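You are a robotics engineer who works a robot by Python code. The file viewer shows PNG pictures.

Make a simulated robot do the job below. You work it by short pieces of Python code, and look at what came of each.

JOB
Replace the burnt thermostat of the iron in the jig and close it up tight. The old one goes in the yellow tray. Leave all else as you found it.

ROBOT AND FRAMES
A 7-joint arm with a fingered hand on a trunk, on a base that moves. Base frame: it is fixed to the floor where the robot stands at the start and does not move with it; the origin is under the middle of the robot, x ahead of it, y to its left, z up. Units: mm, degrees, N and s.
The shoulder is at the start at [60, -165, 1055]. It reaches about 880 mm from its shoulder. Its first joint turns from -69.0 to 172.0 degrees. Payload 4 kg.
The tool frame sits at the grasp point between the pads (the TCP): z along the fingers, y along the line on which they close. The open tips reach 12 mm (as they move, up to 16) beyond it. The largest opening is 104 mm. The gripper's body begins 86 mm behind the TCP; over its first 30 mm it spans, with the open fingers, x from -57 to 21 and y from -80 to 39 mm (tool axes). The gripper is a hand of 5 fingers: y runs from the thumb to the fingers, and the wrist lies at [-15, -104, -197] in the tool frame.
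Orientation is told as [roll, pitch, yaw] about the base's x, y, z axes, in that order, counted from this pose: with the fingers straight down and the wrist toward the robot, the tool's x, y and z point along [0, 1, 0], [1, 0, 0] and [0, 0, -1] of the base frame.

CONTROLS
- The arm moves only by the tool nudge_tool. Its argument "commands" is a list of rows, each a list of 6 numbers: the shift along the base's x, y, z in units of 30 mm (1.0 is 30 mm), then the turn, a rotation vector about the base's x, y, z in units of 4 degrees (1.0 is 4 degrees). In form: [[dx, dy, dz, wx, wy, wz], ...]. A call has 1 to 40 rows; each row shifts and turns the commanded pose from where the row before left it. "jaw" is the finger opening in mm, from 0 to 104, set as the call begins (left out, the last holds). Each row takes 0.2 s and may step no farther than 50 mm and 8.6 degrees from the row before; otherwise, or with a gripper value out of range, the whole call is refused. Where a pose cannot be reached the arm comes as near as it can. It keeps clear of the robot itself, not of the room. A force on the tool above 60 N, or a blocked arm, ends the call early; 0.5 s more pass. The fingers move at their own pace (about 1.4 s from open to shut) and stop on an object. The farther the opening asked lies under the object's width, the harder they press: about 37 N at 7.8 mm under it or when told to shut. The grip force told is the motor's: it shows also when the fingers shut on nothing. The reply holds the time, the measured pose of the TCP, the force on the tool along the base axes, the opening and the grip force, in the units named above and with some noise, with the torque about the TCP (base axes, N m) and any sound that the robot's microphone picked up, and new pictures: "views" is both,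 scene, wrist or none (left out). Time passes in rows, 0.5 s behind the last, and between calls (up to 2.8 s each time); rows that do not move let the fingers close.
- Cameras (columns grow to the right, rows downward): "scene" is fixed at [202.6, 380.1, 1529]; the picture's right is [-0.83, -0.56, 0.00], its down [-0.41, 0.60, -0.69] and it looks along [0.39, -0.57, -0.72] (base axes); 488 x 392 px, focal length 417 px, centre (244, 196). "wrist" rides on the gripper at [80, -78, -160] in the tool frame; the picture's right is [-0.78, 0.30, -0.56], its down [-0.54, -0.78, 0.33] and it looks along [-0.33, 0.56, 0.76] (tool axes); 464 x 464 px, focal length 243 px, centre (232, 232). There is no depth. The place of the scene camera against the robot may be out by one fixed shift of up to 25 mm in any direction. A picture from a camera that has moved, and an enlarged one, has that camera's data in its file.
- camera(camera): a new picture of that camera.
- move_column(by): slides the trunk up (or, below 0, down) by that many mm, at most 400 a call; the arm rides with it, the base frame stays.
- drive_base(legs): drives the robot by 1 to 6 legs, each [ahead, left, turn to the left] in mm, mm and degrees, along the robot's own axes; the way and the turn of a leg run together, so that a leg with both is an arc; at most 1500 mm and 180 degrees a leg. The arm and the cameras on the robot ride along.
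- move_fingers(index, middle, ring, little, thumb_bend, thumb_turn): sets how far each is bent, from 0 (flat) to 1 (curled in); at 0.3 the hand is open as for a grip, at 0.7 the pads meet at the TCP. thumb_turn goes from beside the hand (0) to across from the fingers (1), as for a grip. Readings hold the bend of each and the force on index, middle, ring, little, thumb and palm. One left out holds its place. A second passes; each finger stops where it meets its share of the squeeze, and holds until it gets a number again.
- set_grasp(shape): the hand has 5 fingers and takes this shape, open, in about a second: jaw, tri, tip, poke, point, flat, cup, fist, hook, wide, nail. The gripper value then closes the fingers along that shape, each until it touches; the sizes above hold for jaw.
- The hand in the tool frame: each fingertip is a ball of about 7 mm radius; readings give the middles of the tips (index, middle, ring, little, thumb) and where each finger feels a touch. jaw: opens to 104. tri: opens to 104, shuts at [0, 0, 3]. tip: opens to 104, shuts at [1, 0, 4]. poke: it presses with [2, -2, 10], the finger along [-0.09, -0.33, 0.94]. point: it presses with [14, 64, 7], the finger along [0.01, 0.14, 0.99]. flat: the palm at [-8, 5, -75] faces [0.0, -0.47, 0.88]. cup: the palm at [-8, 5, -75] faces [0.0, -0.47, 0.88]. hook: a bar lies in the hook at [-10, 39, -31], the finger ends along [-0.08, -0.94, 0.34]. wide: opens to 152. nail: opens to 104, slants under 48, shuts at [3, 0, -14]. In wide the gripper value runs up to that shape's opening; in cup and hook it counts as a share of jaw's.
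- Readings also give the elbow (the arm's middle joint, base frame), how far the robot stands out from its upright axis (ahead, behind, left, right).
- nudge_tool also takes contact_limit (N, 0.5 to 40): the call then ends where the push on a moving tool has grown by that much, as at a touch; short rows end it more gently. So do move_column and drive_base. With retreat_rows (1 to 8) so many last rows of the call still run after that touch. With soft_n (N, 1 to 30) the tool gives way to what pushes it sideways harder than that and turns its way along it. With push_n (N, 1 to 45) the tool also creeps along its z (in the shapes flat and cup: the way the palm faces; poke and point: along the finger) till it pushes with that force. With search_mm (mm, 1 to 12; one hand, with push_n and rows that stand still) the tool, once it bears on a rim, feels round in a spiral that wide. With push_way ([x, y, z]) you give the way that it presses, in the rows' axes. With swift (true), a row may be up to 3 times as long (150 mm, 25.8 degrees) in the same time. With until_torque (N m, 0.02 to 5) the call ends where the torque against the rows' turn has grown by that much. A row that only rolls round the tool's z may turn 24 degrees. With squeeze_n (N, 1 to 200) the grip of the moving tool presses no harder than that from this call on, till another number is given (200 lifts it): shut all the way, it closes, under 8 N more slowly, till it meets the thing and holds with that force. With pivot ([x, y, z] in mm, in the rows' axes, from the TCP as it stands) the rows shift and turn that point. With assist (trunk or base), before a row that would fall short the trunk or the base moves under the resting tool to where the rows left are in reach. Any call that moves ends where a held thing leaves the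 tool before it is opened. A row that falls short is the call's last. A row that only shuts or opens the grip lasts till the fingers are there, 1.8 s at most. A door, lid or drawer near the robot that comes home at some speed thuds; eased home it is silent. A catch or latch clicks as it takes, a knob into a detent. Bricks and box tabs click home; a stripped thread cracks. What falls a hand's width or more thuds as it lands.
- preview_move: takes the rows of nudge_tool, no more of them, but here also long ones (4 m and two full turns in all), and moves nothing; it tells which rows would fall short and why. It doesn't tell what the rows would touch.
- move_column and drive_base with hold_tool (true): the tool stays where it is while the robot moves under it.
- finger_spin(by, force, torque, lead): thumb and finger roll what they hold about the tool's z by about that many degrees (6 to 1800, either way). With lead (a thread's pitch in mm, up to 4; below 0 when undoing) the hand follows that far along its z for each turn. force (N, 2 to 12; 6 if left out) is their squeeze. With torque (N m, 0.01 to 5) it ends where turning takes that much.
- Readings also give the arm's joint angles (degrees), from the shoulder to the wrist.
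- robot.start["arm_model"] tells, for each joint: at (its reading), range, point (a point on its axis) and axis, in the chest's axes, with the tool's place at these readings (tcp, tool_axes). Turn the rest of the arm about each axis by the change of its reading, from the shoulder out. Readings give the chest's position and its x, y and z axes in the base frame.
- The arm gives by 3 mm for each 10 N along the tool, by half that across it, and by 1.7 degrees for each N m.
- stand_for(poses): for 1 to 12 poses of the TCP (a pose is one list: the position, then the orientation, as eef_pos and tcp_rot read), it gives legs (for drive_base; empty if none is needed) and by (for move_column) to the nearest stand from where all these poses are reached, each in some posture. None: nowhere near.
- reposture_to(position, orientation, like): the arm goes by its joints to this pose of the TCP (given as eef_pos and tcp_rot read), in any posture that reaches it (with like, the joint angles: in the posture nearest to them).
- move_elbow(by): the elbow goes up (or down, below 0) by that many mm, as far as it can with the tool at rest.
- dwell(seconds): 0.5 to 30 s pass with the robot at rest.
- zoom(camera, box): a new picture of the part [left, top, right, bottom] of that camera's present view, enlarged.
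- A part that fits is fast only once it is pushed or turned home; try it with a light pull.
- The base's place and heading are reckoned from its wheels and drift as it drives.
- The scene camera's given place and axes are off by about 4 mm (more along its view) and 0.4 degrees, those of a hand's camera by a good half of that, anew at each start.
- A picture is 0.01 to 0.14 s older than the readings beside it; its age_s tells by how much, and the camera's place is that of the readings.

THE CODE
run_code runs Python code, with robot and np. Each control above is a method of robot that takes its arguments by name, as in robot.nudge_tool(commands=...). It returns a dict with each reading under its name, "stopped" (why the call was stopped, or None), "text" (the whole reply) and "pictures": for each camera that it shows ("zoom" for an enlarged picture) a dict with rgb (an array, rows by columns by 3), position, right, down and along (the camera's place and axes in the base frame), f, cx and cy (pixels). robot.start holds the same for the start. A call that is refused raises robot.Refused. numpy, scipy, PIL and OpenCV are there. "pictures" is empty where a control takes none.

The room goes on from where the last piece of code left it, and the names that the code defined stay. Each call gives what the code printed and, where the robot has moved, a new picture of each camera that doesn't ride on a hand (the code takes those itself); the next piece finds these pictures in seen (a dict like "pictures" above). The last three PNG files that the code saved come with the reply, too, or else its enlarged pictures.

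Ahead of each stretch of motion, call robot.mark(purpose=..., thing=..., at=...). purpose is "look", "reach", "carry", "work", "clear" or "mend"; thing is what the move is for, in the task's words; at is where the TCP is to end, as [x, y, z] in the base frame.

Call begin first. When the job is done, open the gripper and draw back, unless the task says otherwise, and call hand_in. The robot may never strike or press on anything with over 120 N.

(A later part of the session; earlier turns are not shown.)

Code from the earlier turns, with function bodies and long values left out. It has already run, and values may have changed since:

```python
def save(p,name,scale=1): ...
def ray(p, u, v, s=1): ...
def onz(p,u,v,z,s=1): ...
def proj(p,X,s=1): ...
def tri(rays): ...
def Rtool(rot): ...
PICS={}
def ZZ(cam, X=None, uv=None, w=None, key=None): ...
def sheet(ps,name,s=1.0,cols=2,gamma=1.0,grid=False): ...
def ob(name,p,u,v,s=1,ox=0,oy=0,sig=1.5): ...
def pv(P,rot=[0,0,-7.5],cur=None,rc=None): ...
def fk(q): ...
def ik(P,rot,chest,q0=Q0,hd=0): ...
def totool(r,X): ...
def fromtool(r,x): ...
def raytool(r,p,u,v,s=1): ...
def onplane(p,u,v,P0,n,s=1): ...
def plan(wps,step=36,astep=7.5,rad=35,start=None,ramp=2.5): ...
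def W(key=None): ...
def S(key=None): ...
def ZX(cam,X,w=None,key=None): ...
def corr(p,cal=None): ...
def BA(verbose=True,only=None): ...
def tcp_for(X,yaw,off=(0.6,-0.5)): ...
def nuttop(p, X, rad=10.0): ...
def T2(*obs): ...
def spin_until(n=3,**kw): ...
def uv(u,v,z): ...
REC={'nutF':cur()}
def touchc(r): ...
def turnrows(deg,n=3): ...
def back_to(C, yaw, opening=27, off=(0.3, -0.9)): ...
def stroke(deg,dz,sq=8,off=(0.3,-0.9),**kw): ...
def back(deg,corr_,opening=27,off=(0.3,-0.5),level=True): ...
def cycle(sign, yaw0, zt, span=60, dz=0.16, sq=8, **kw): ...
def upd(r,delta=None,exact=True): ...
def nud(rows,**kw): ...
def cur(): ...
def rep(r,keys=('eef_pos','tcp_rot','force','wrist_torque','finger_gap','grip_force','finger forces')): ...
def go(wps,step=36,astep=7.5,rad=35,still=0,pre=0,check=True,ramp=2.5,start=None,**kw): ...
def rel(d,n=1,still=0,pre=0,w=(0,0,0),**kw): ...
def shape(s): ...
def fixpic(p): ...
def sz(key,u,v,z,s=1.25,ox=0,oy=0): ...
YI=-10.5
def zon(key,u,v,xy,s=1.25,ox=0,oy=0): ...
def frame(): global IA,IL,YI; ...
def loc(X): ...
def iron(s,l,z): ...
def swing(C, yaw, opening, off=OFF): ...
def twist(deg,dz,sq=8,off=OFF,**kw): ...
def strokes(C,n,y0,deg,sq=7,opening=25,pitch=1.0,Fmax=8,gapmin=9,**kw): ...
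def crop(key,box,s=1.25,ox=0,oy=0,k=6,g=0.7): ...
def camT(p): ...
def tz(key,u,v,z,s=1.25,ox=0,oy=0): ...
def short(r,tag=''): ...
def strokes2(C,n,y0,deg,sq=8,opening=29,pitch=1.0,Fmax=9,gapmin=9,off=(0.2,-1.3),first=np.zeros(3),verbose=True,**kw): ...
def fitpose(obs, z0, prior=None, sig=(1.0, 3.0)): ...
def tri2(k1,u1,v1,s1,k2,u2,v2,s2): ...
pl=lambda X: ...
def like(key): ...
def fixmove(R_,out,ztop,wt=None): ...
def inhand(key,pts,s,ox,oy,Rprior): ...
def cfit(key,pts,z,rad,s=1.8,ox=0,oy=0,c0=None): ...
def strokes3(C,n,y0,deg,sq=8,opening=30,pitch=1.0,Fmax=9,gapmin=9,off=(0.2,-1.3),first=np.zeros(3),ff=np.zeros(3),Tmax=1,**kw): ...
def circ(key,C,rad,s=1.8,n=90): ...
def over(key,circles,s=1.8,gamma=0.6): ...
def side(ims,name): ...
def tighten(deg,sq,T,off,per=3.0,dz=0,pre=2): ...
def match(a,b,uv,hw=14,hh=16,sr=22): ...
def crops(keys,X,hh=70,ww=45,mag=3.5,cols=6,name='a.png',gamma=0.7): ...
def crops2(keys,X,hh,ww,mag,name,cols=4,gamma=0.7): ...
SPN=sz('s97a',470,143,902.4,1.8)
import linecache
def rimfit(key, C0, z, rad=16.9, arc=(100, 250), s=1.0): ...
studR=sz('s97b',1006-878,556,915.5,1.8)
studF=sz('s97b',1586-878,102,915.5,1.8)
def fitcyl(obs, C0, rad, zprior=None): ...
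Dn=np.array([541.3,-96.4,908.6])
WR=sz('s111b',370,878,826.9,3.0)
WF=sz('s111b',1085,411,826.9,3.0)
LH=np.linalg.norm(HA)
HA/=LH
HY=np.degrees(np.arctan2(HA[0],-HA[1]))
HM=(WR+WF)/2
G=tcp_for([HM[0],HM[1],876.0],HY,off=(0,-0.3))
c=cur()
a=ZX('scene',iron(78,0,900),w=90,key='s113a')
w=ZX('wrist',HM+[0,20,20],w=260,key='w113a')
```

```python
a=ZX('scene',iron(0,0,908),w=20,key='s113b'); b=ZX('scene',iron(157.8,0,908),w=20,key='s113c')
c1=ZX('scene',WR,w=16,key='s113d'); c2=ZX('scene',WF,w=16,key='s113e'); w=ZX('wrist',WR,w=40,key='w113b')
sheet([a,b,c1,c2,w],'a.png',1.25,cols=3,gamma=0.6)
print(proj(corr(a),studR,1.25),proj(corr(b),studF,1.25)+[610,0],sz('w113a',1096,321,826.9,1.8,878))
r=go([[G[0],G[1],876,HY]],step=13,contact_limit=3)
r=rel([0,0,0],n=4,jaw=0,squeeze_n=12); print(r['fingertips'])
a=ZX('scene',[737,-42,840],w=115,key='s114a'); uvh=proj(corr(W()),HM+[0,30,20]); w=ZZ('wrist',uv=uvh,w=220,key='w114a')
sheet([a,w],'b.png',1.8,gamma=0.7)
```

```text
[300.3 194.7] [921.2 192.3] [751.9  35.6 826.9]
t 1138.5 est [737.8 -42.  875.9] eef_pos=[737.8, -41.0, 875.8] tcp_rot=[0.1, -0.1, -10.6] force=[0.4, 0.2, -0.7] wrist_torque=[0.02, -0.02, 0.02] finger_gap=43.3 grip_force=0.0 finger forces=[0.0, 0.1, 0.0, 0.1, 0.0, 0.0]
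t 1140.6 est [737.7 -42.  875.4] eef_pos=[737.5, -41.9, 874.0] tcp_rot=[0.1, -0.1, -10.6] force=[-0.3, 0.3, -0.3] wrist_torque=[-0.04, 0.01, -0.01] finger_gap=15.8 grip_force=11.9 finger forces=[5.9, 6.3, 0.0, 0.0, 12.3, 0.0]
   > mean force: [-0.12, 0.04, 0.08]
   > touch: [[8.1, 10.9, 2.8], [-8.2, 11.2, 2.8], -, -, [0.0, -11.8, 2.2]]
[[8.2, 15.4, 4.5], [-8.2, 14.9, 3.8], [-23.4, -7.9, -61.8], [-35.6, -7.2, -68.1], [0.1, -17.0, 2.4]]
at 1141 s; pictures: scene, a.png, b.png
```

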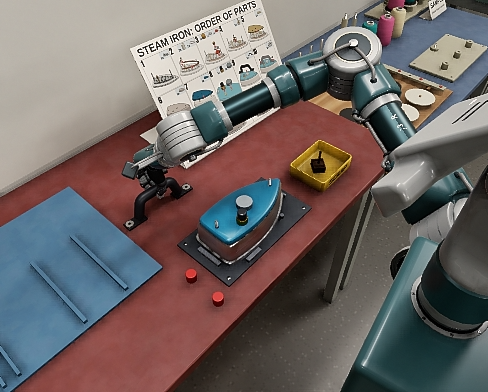

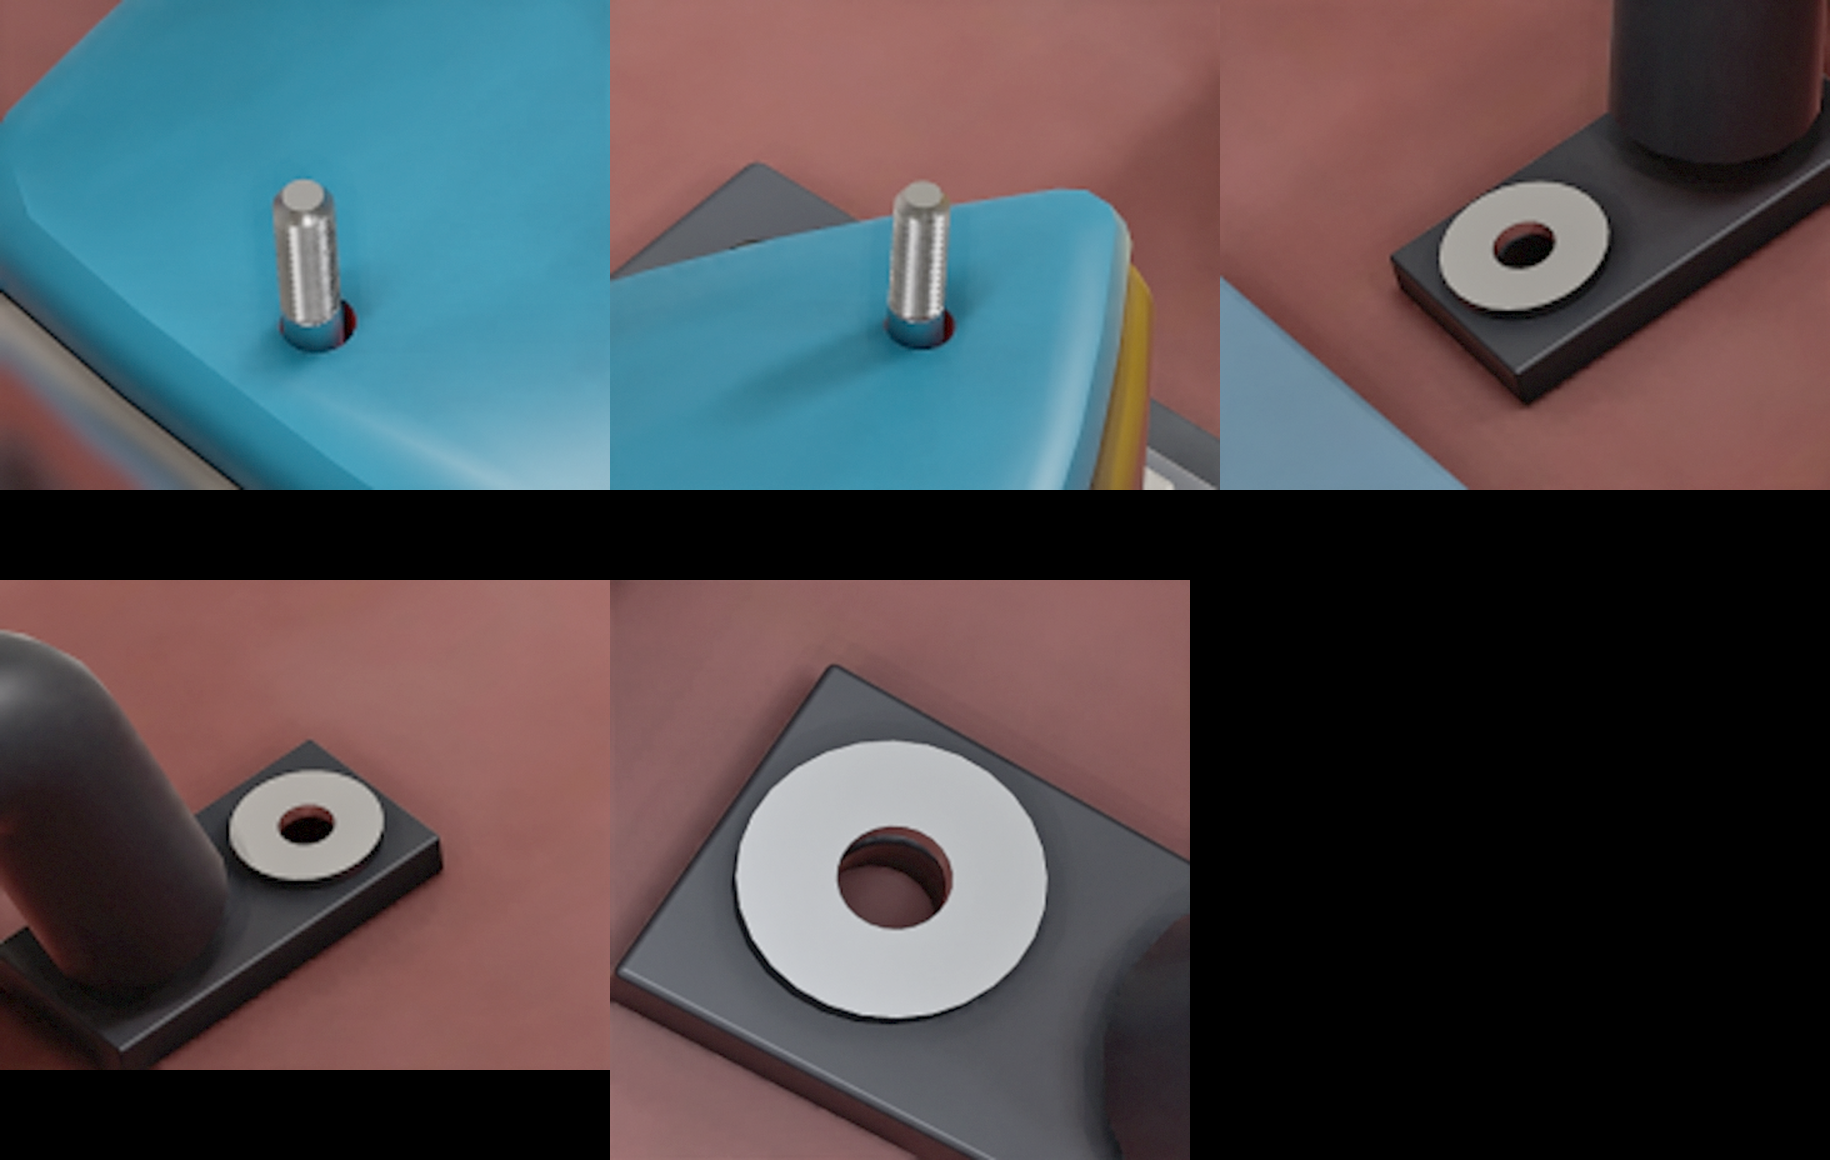

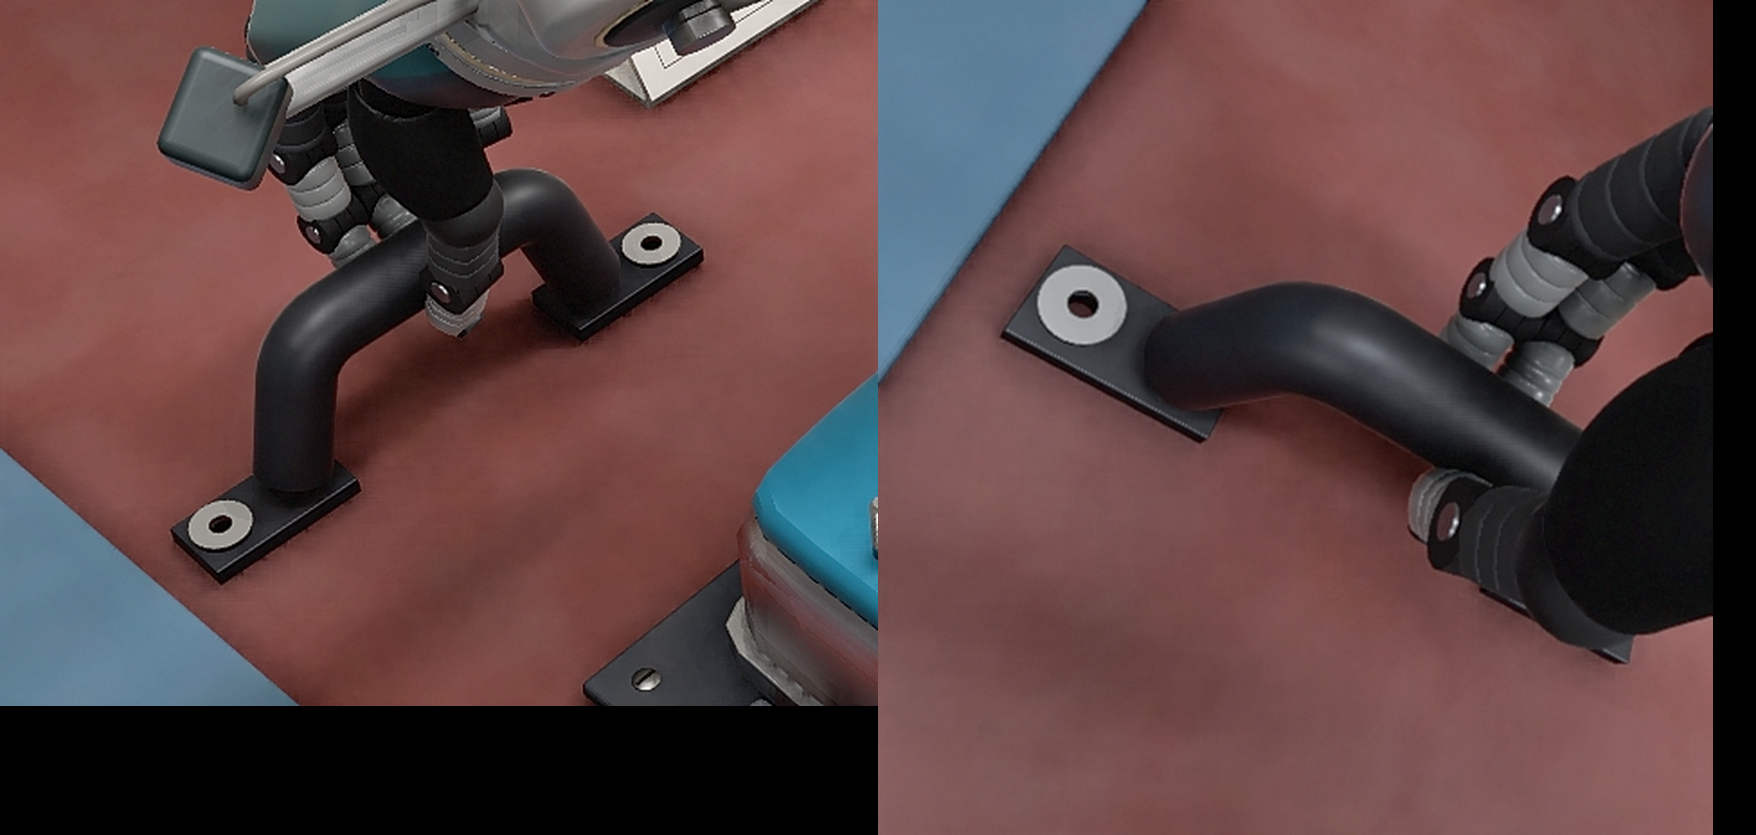

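```python
studR=sz('s113b',302.5,193,915.5); studF=sz('s113c',922.5,193,915.5,ox=610); frame(); print(studR,studF,YI)
c=cur(); hR=sz('s114a',220.5,524,826.9,1.8); hF=sz('s114a',651,243,826.9,1.8); hm=(hR+hF)/2; ha=hF-hR; hy=np.degrees(np.arctan2(ha[0],-ha[1])); print(hm,hy,c)
HZ=c[2]-826.9
T=(studR+studF)/2+(c[:3]-hm)*[1,1,0]; yaw=c[5]+YI-hy
robot.mark(purpose='carry',thing='handle with washers',at=[T[0],T[1],952])
r=go([[c[0],c[1],930,c[5]],[670,-62,990,(c[5]+yaw)/2],[T[0],T[1],990,yaw],[T[0],T[1],975.5,yaw]],step=20,ramp=3.5,still=1,rad=[40,40,10])
a=ZX('scene',iron(5,0,922),w=26,key='s115a'); b=ZX('scene',iron(152,0,922),w=26,key='s115b'); w=ZZ('wrist',uv=uvh+[-55,-25],w=80,key='w115a')
sheet([a,b,w],'a.png',1.8,gamma=0.7)
```

```text
[554.  -19.6 915.5] [ 529.3 -175.6  915.5] -8.996618546057594
[738.6 -43.4 826.9] -10.690617076773936 [737.7 -42.  875.4   0.1  -0.1 -10.6]
t 1144.5 est [540.4 -96.7 975.3] eef_pos=[539.8, -97.3, 975.0] tcp_rot=[-0.1, 0.2, -9.2] force=[0.1, 0.6, -0.6] wrist_torque=[-0.01, -0.01, -0.01] finger_gap=16.0 grip_force=12.8 finger forces=[5.8, 6.2, 0.0, 0.0, 12.1, 0.0]
   > touch: [[8.8, 10.4, 2.0], [-8.2, 11.1, 1.9], -, -, [-0.8, -12.5, 1.6]]
at 1145 s; pictures: scene, a.png
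```

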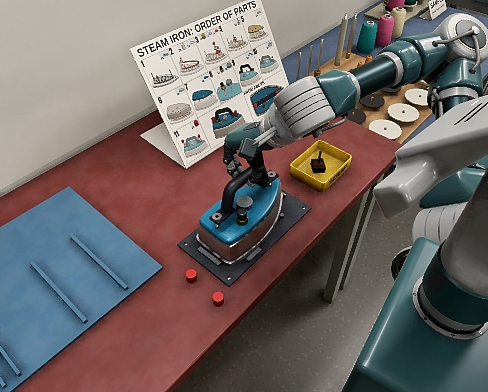

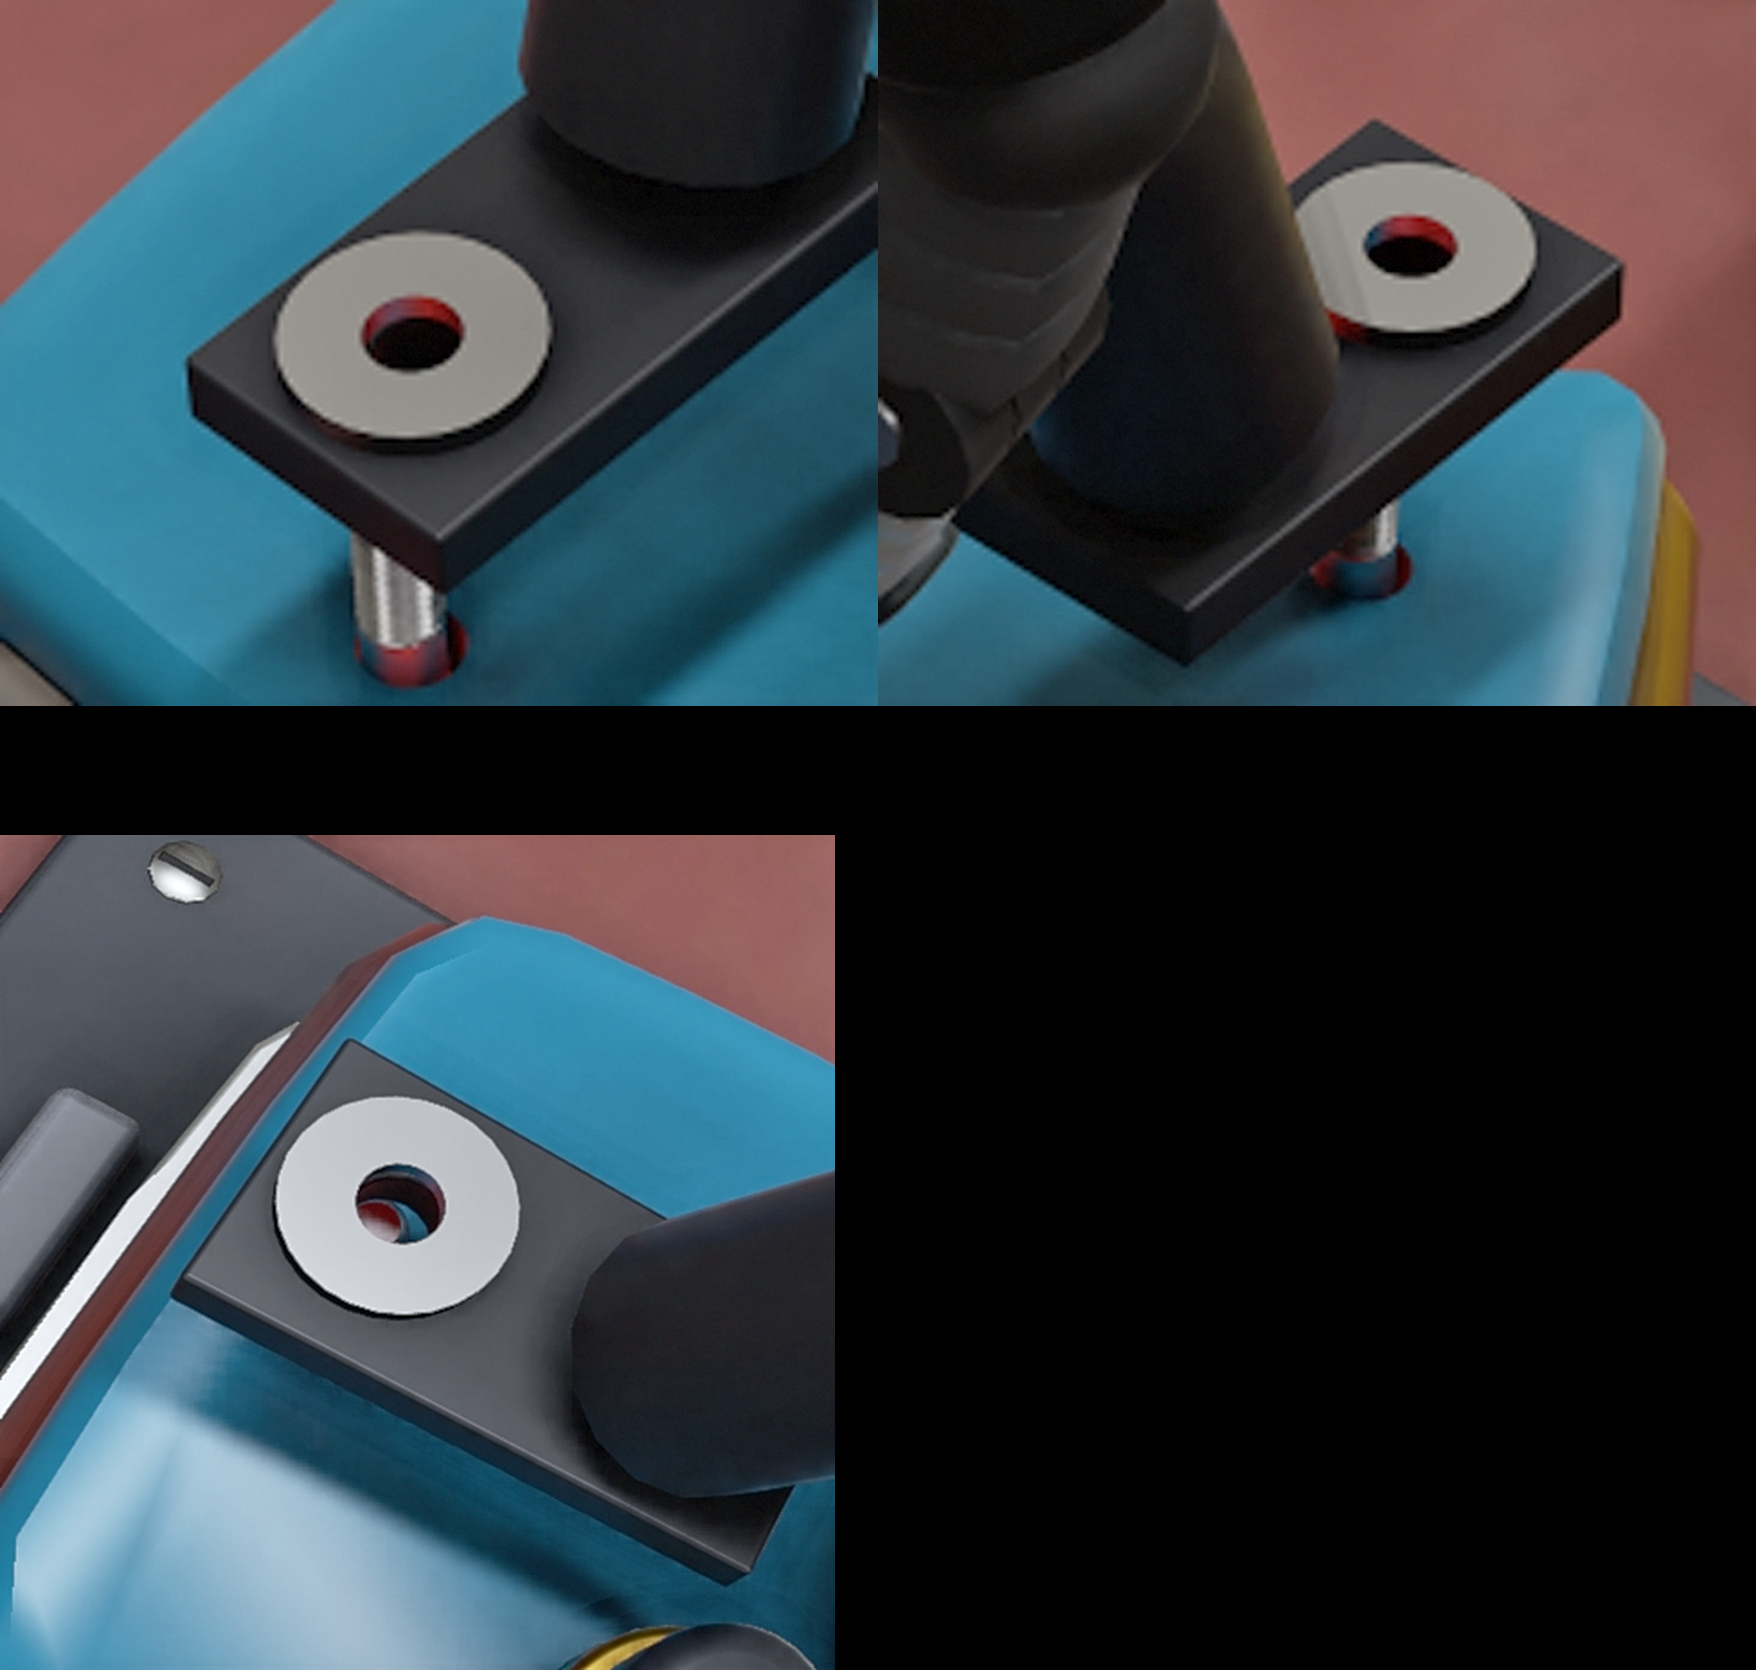

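```python
e=loc(sz('w115a',378,1226,915.5,1.8,0,835))[:2]; print('wrist err',e, 'expected washer z',cur()[2]-HZ)
for z in (924.5,925.5,926.5,927.5,928.5):
    print(z,'R wrist',loc(sz('w115a',400.5,1203.5,z,1.8,0,835))[:2]-e,'R scene',loc(sz('s115a',413,334,z,1.8))[:2],'F scene',loc(sz('s115b',1410,245,z,1.8,878))[:2]-[157.9,0])
print(tz('w114a',1082.5,304,HZ,1.8,878),tz('w115a',400.5,1203.5,HZ,1.8,0,835))
```

```text
wrist err [-0.8 -1.1] expected washer z 926.8223039698839
924.5 R wrist [ 0.3 -0.7] R scene [3.5 0.8] F scene [5.3 0.8]
925.5 R wrist [ 0.3 -1.1] R scene [2.9 0.1] F scene [4.5 0.1]
926.5 R wrist [ 0.3 -1.5] R scene [ 2.4 -0.5] F scene [ 3.6 -0.5]
927.5 R wrist [ 0.3 -1.9] R scene [ 1.8 -1.2] F scene [ 2.8 -1.2]
928.5 R wrist [ 0.2 -2.2] R scene [ 1.2 -1.8] F scene [ 2.  -1.8]
[79.1 -1.5 48.5] [79.3 -1.9 48.5]
at 1145 s; pictures: none, as the robot has not moved
```

```python
r=rel(-0.6*IA+2.3*IL+[0,0,-4.0],n=3,still=1)
a=ZX('scene',iron(5,0,922),w=26,key='s116a'); b=ZX('scene',iron(152,0,922),w=26,key='s116b'); w=ZZ('wrist',uv=uvh+[-57,-29],w=40,key='w116a')
sheet([a,b,w],'a.png',1.8,gamma=0.7)
```

```text
t 1145.4 est [542.4 -96.2 971.2] eef_pos=[541.6, -95.8, 970.9] tcp_rot=[-0.2, 0.3, -9.1] force=[0.0, 0.0, -1.2] wrist_torque=[0.01, 0.04, 0.0] finger_gap=16.0 grip_force=11.9 finger forces=[5.9, 6.2, 0.0, 0.0, 12.0, 0.0]
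   > touch: [[8.5, 9.8, 2.0], [-8.2, 10.4, 2.3], -, -, [-0.1, -11.9, 1.0]]
at 1145 s; pictures: scene, a.png
```

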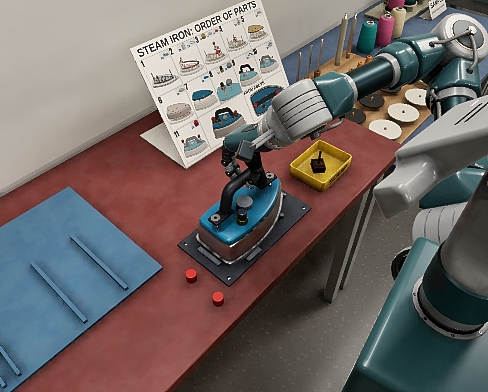

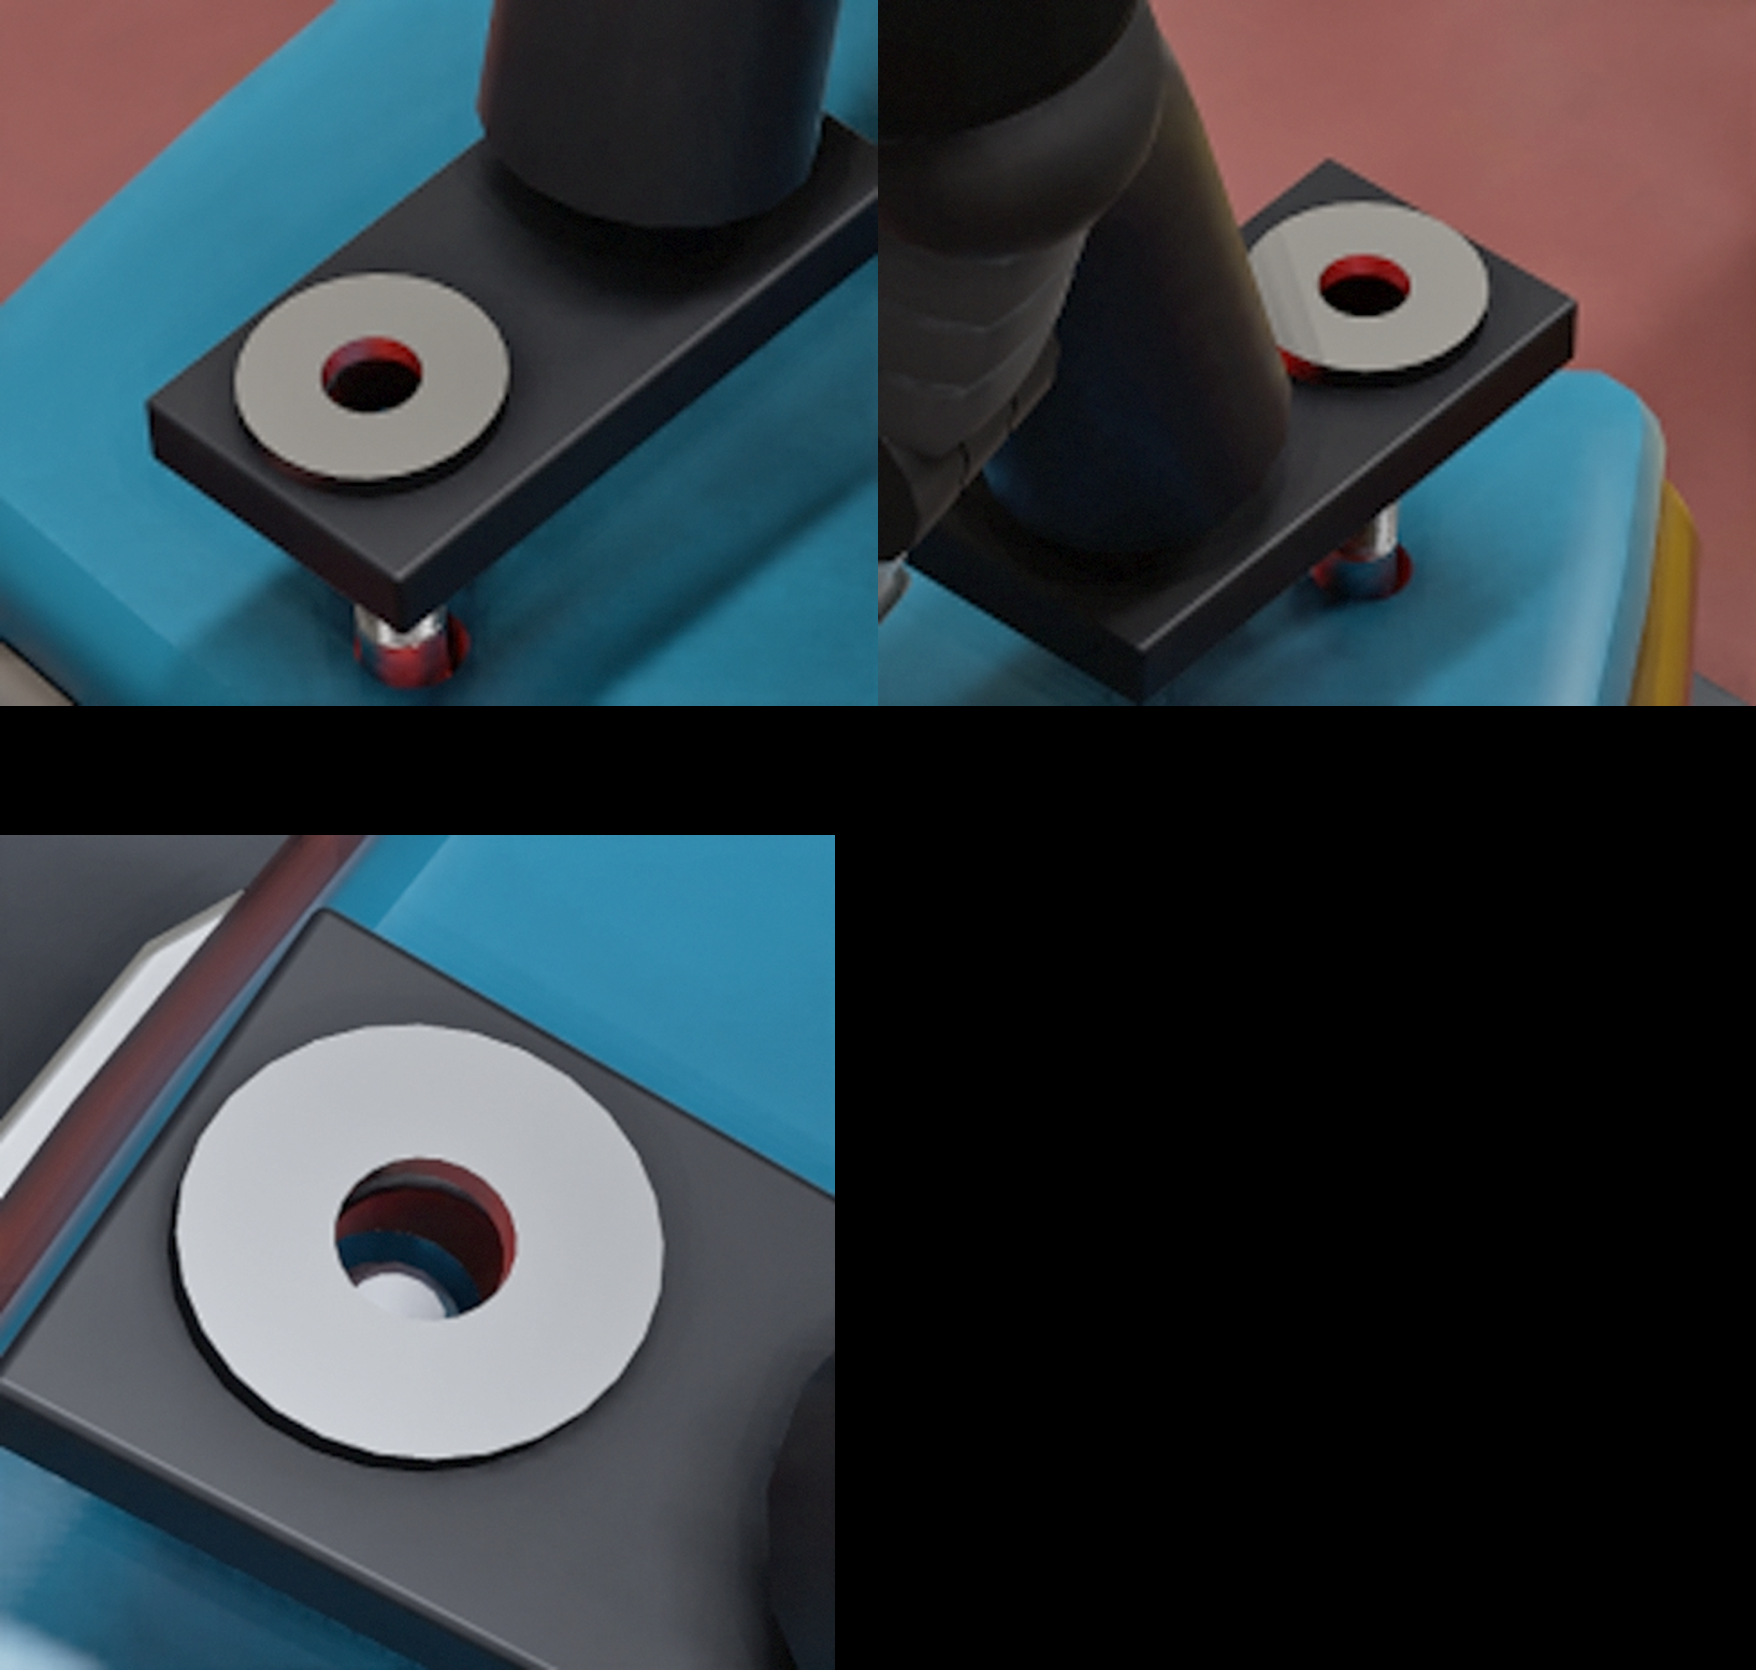

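```python
st=cfit('w116a',[(358,1287),(375,1276),(397,1273),(420,1280),(438,1296),(446,1316)],915.5,None,oy=835,c0=studR); print(st)
e=loc(np.r_[st[:2],0])[:2]; print('wrist err',e)
for z in (922.5,923.5,924.5,925.5,926.5):
    print(z,'R wrist',loc(sz('w116a',425.5,1238.5,z,1.8,0,835))[:2]-e,'R scene',loc(sz('s116a',372,374.5,z,1.8))[:2],'F scene',loc(sz('s116b',1365,285,z,1.8,878))[:2]-[157.9,0])
```

```text
[553.4 -20.4   1.9]
wrist err [ 1.  -0.5]
922.5 R wrist [-0.9  1. ] R scene [0.3 1.5] F scene [1.5 1.7]
923.5 R wrist [-0.9  0.6] R scene [-0.2  0.9] F scene [0.7 1.1]
924.5 R wrist [-1.   0.2] R scene [-0.8  0.2] F scene [-0.1  0.4]
925.5 R wrist [-1.  -0.2] R scene [-1.4 -0.4] F scene [-0.9 -0.2]
926.5 R wrist [-1.  -0.5] R scene [-1.9 -1.1] F scene [-1.8 -0.9]
at 1145 s; pictures: none, as the robot has not moved
```

```python
rows=[np.r_[(0.75*IA+[0,0,-0.8])/30,0,0,0]]+[[0,0,-1.8/30,0,0,0]]*7
r=rep(nud(rows,contact_limit=2.5))
a=ZX('scene',iron(5,0,915),w=26,key='s117a'); b=ZX('scene',iron(152,0,915),w=26,key='s117b')
sheet([a,b],'a.png',1.8,gamma=0.7)
```

```text
t 1147.4 est [542.8 -96.9 957.5] eef_pos=[544.0, -96.6, 957.0] tcp_rot=[-0.2, 0.2, -9.1] force=[-0.2, 0.1, -1.2] wrist_torque=[0.04, 0.01, 0.04] finger_gap=16.0 grip_force=12.2 finger forces=[5.8, 6.2, 0.0, 0.1, 12.0, 0.1]
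   > touch: [[8.9, 10.0, 2.1], [-8.1, 10.6, 1.6], -, -, [2.2, -11.6, 2.2]]
at 1147 s; pictures: scene, a.png
```

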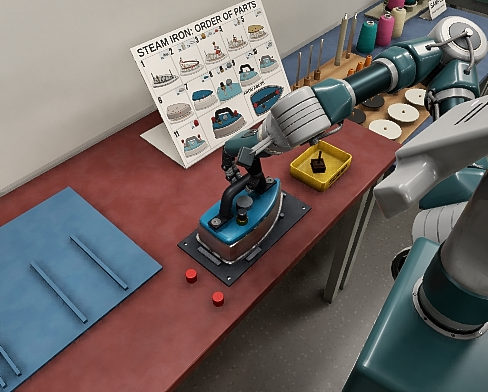

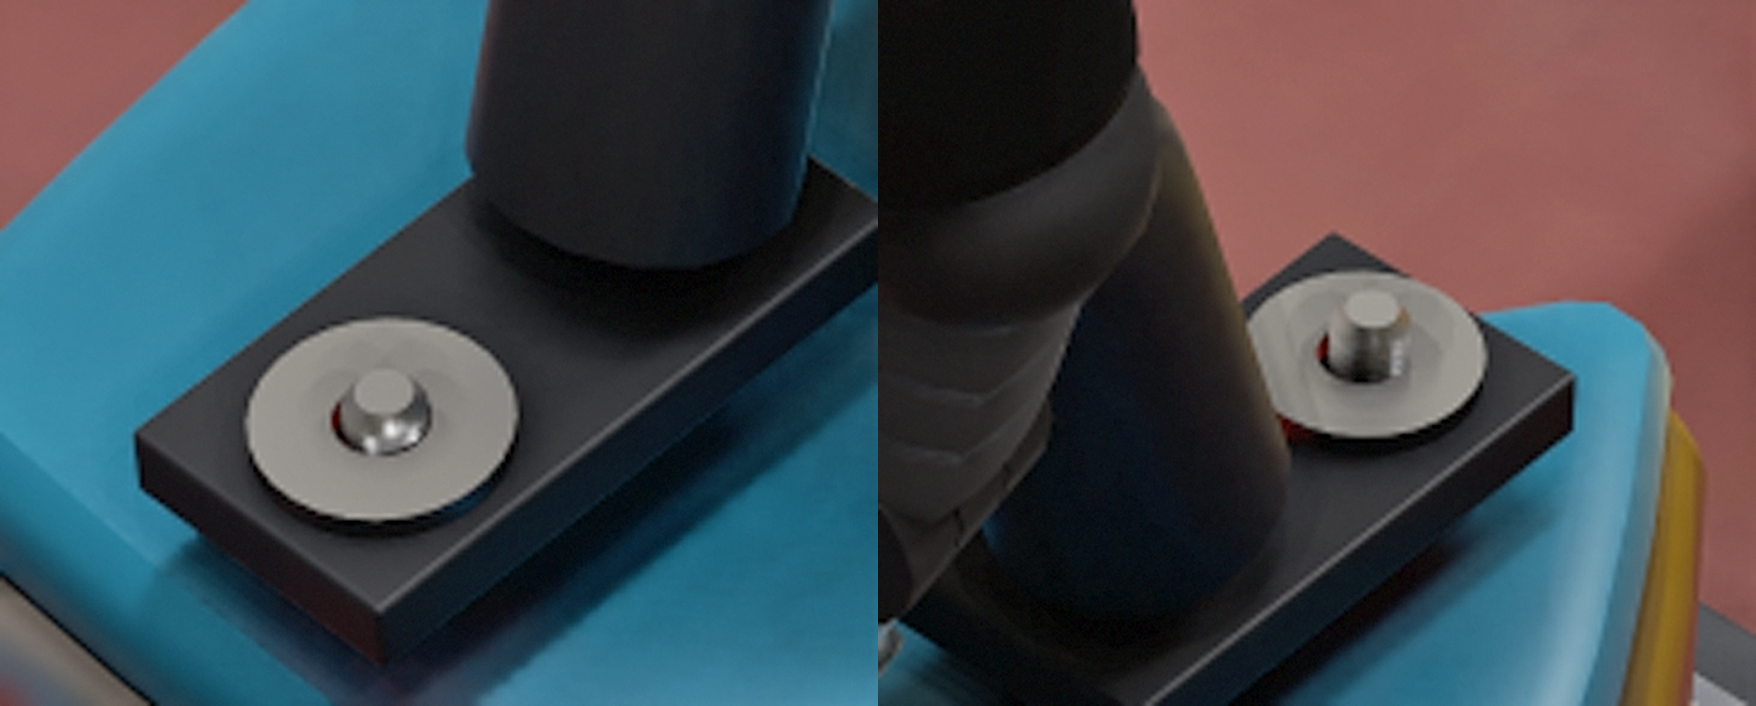

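```python
rows=[[-0.3/30,0,-3/30,0,0,0]]+[[0,0,-2/30,0,0,0]]*5
r=rep(nud(rows,contact_limit=4))
a=ZX('scene',iron(5,0,908),w=26,key='s118a'); b=ZX('scene',iron(152,0,908),w=26,key='s118b'); n=ZX('scene',[518,71,832],w=52,key='s118c')
sheet([a,b,n],'a.png',1.8,gamma=0.7)
```

```text
t 1149.2 est [543.7 -97.4 948.9] eef_pos=[543.7, -97.4, 948.9] tcp_rot=[-0.2, 0.3, -9.1] force=[-0.1, -0.1, -0.3] wrist_torque=[0.01, 0.0, 0.01] finger_gap=14.2 grip_force=12.0 finger forces=[5.9, 5.6, 0.1, 0.0, 11.6, 0.1]
   > touch: [[8.6, 9.9, 1.6], [-9.5, 10.6, 3.0], -, -, [0.2, -12.0, 1.8]]
   > stopped in row 6: the force on the tool changed by as much as was asked; the commanded pose now lies on the row's line, as far along as the tool got
at 1149 s; pictures: scene, a.png
```

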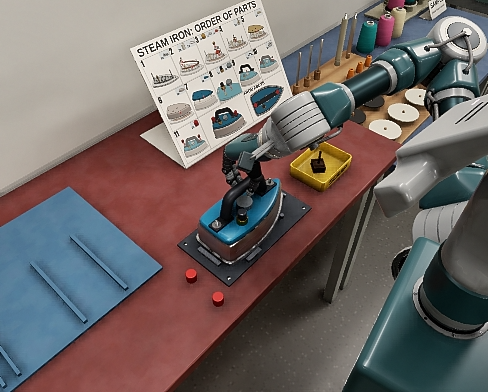

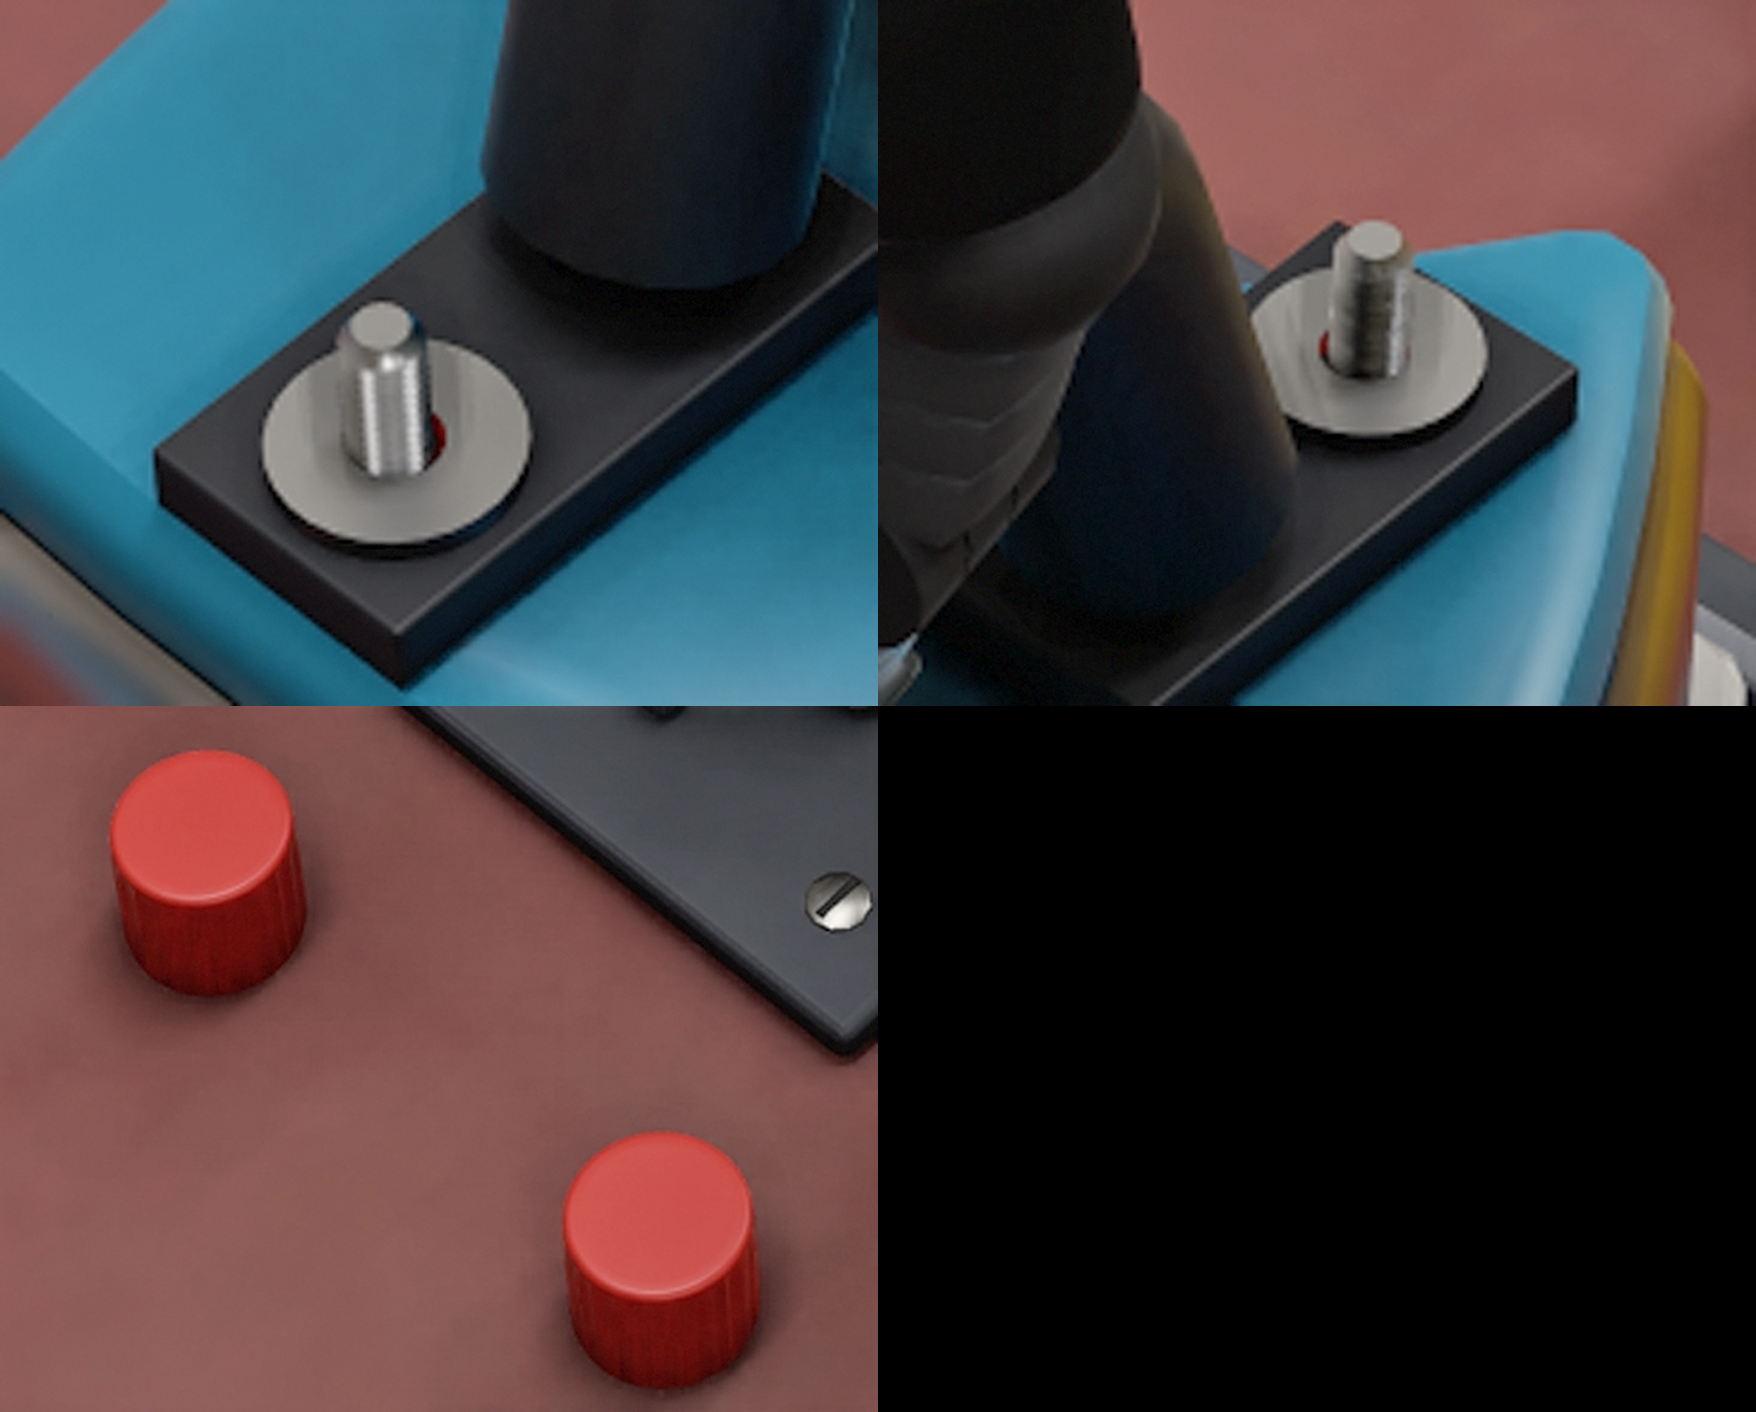

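```python
print('washer z',zon('s118a',397,440,studR,1.8)[2],zon('s118b',1366,351,studF,1.8,878)[2])
NR=sz('s118c',202,828,839,1.8,0,706); NF=sz('s118c',658,1216,839,1.8,0,706); print(NR,NF,REC['nutR'],REC['nutF'])
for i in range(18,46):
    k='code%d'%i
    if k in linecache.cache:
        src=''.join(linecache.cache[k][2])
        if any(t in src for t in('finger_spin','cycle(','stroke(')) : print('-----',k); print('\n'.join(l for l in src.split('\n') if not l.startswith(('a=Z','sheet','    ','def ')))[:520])
```

```text
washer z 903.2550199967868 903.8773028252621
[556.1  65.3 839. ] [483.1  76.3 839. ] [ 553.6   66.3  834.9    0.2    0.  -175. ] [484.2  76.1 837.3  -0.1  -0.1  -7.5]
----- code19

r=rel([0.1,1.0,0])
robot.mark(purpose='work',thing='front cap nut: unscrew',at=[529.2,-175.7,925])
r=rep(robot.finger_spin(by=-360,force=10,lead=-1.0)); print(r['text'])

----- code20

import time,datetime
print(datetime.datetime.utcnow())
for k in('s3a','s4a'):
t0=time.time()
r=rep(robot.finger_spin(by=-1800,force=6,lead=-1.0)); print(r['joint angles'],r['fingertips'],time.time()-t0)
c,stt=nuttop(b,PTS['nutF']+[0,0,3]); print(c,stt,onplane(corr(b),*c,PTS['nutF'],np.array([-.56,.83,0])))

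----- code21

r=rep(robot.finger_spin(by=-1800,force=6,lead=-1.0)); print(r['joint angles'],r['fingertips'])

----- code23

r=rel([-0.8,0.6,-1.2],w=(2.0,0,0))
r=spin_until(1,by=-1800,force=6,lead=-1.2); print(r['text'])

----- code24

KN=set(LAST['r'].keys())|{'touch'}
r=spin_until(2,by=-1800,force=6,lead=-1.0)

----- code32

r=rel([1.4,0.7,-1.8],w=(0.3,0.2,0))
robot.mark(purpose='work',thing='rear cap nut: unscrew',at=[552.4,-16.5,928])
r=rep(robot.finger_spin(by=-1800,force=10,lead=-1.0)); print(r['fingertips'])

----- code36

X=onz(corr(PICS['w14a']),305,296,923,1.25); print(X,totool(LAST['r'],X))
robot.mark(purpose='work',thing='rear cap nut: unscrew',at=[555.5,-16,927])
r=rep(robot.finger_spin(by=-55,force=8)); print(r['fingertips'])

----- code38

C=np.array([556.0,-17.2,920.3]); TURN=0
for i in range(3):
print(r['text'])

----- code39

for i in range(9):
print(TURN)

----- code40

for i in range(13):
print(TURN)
at 1149 s; pictures: none, as the robot has not moved
```

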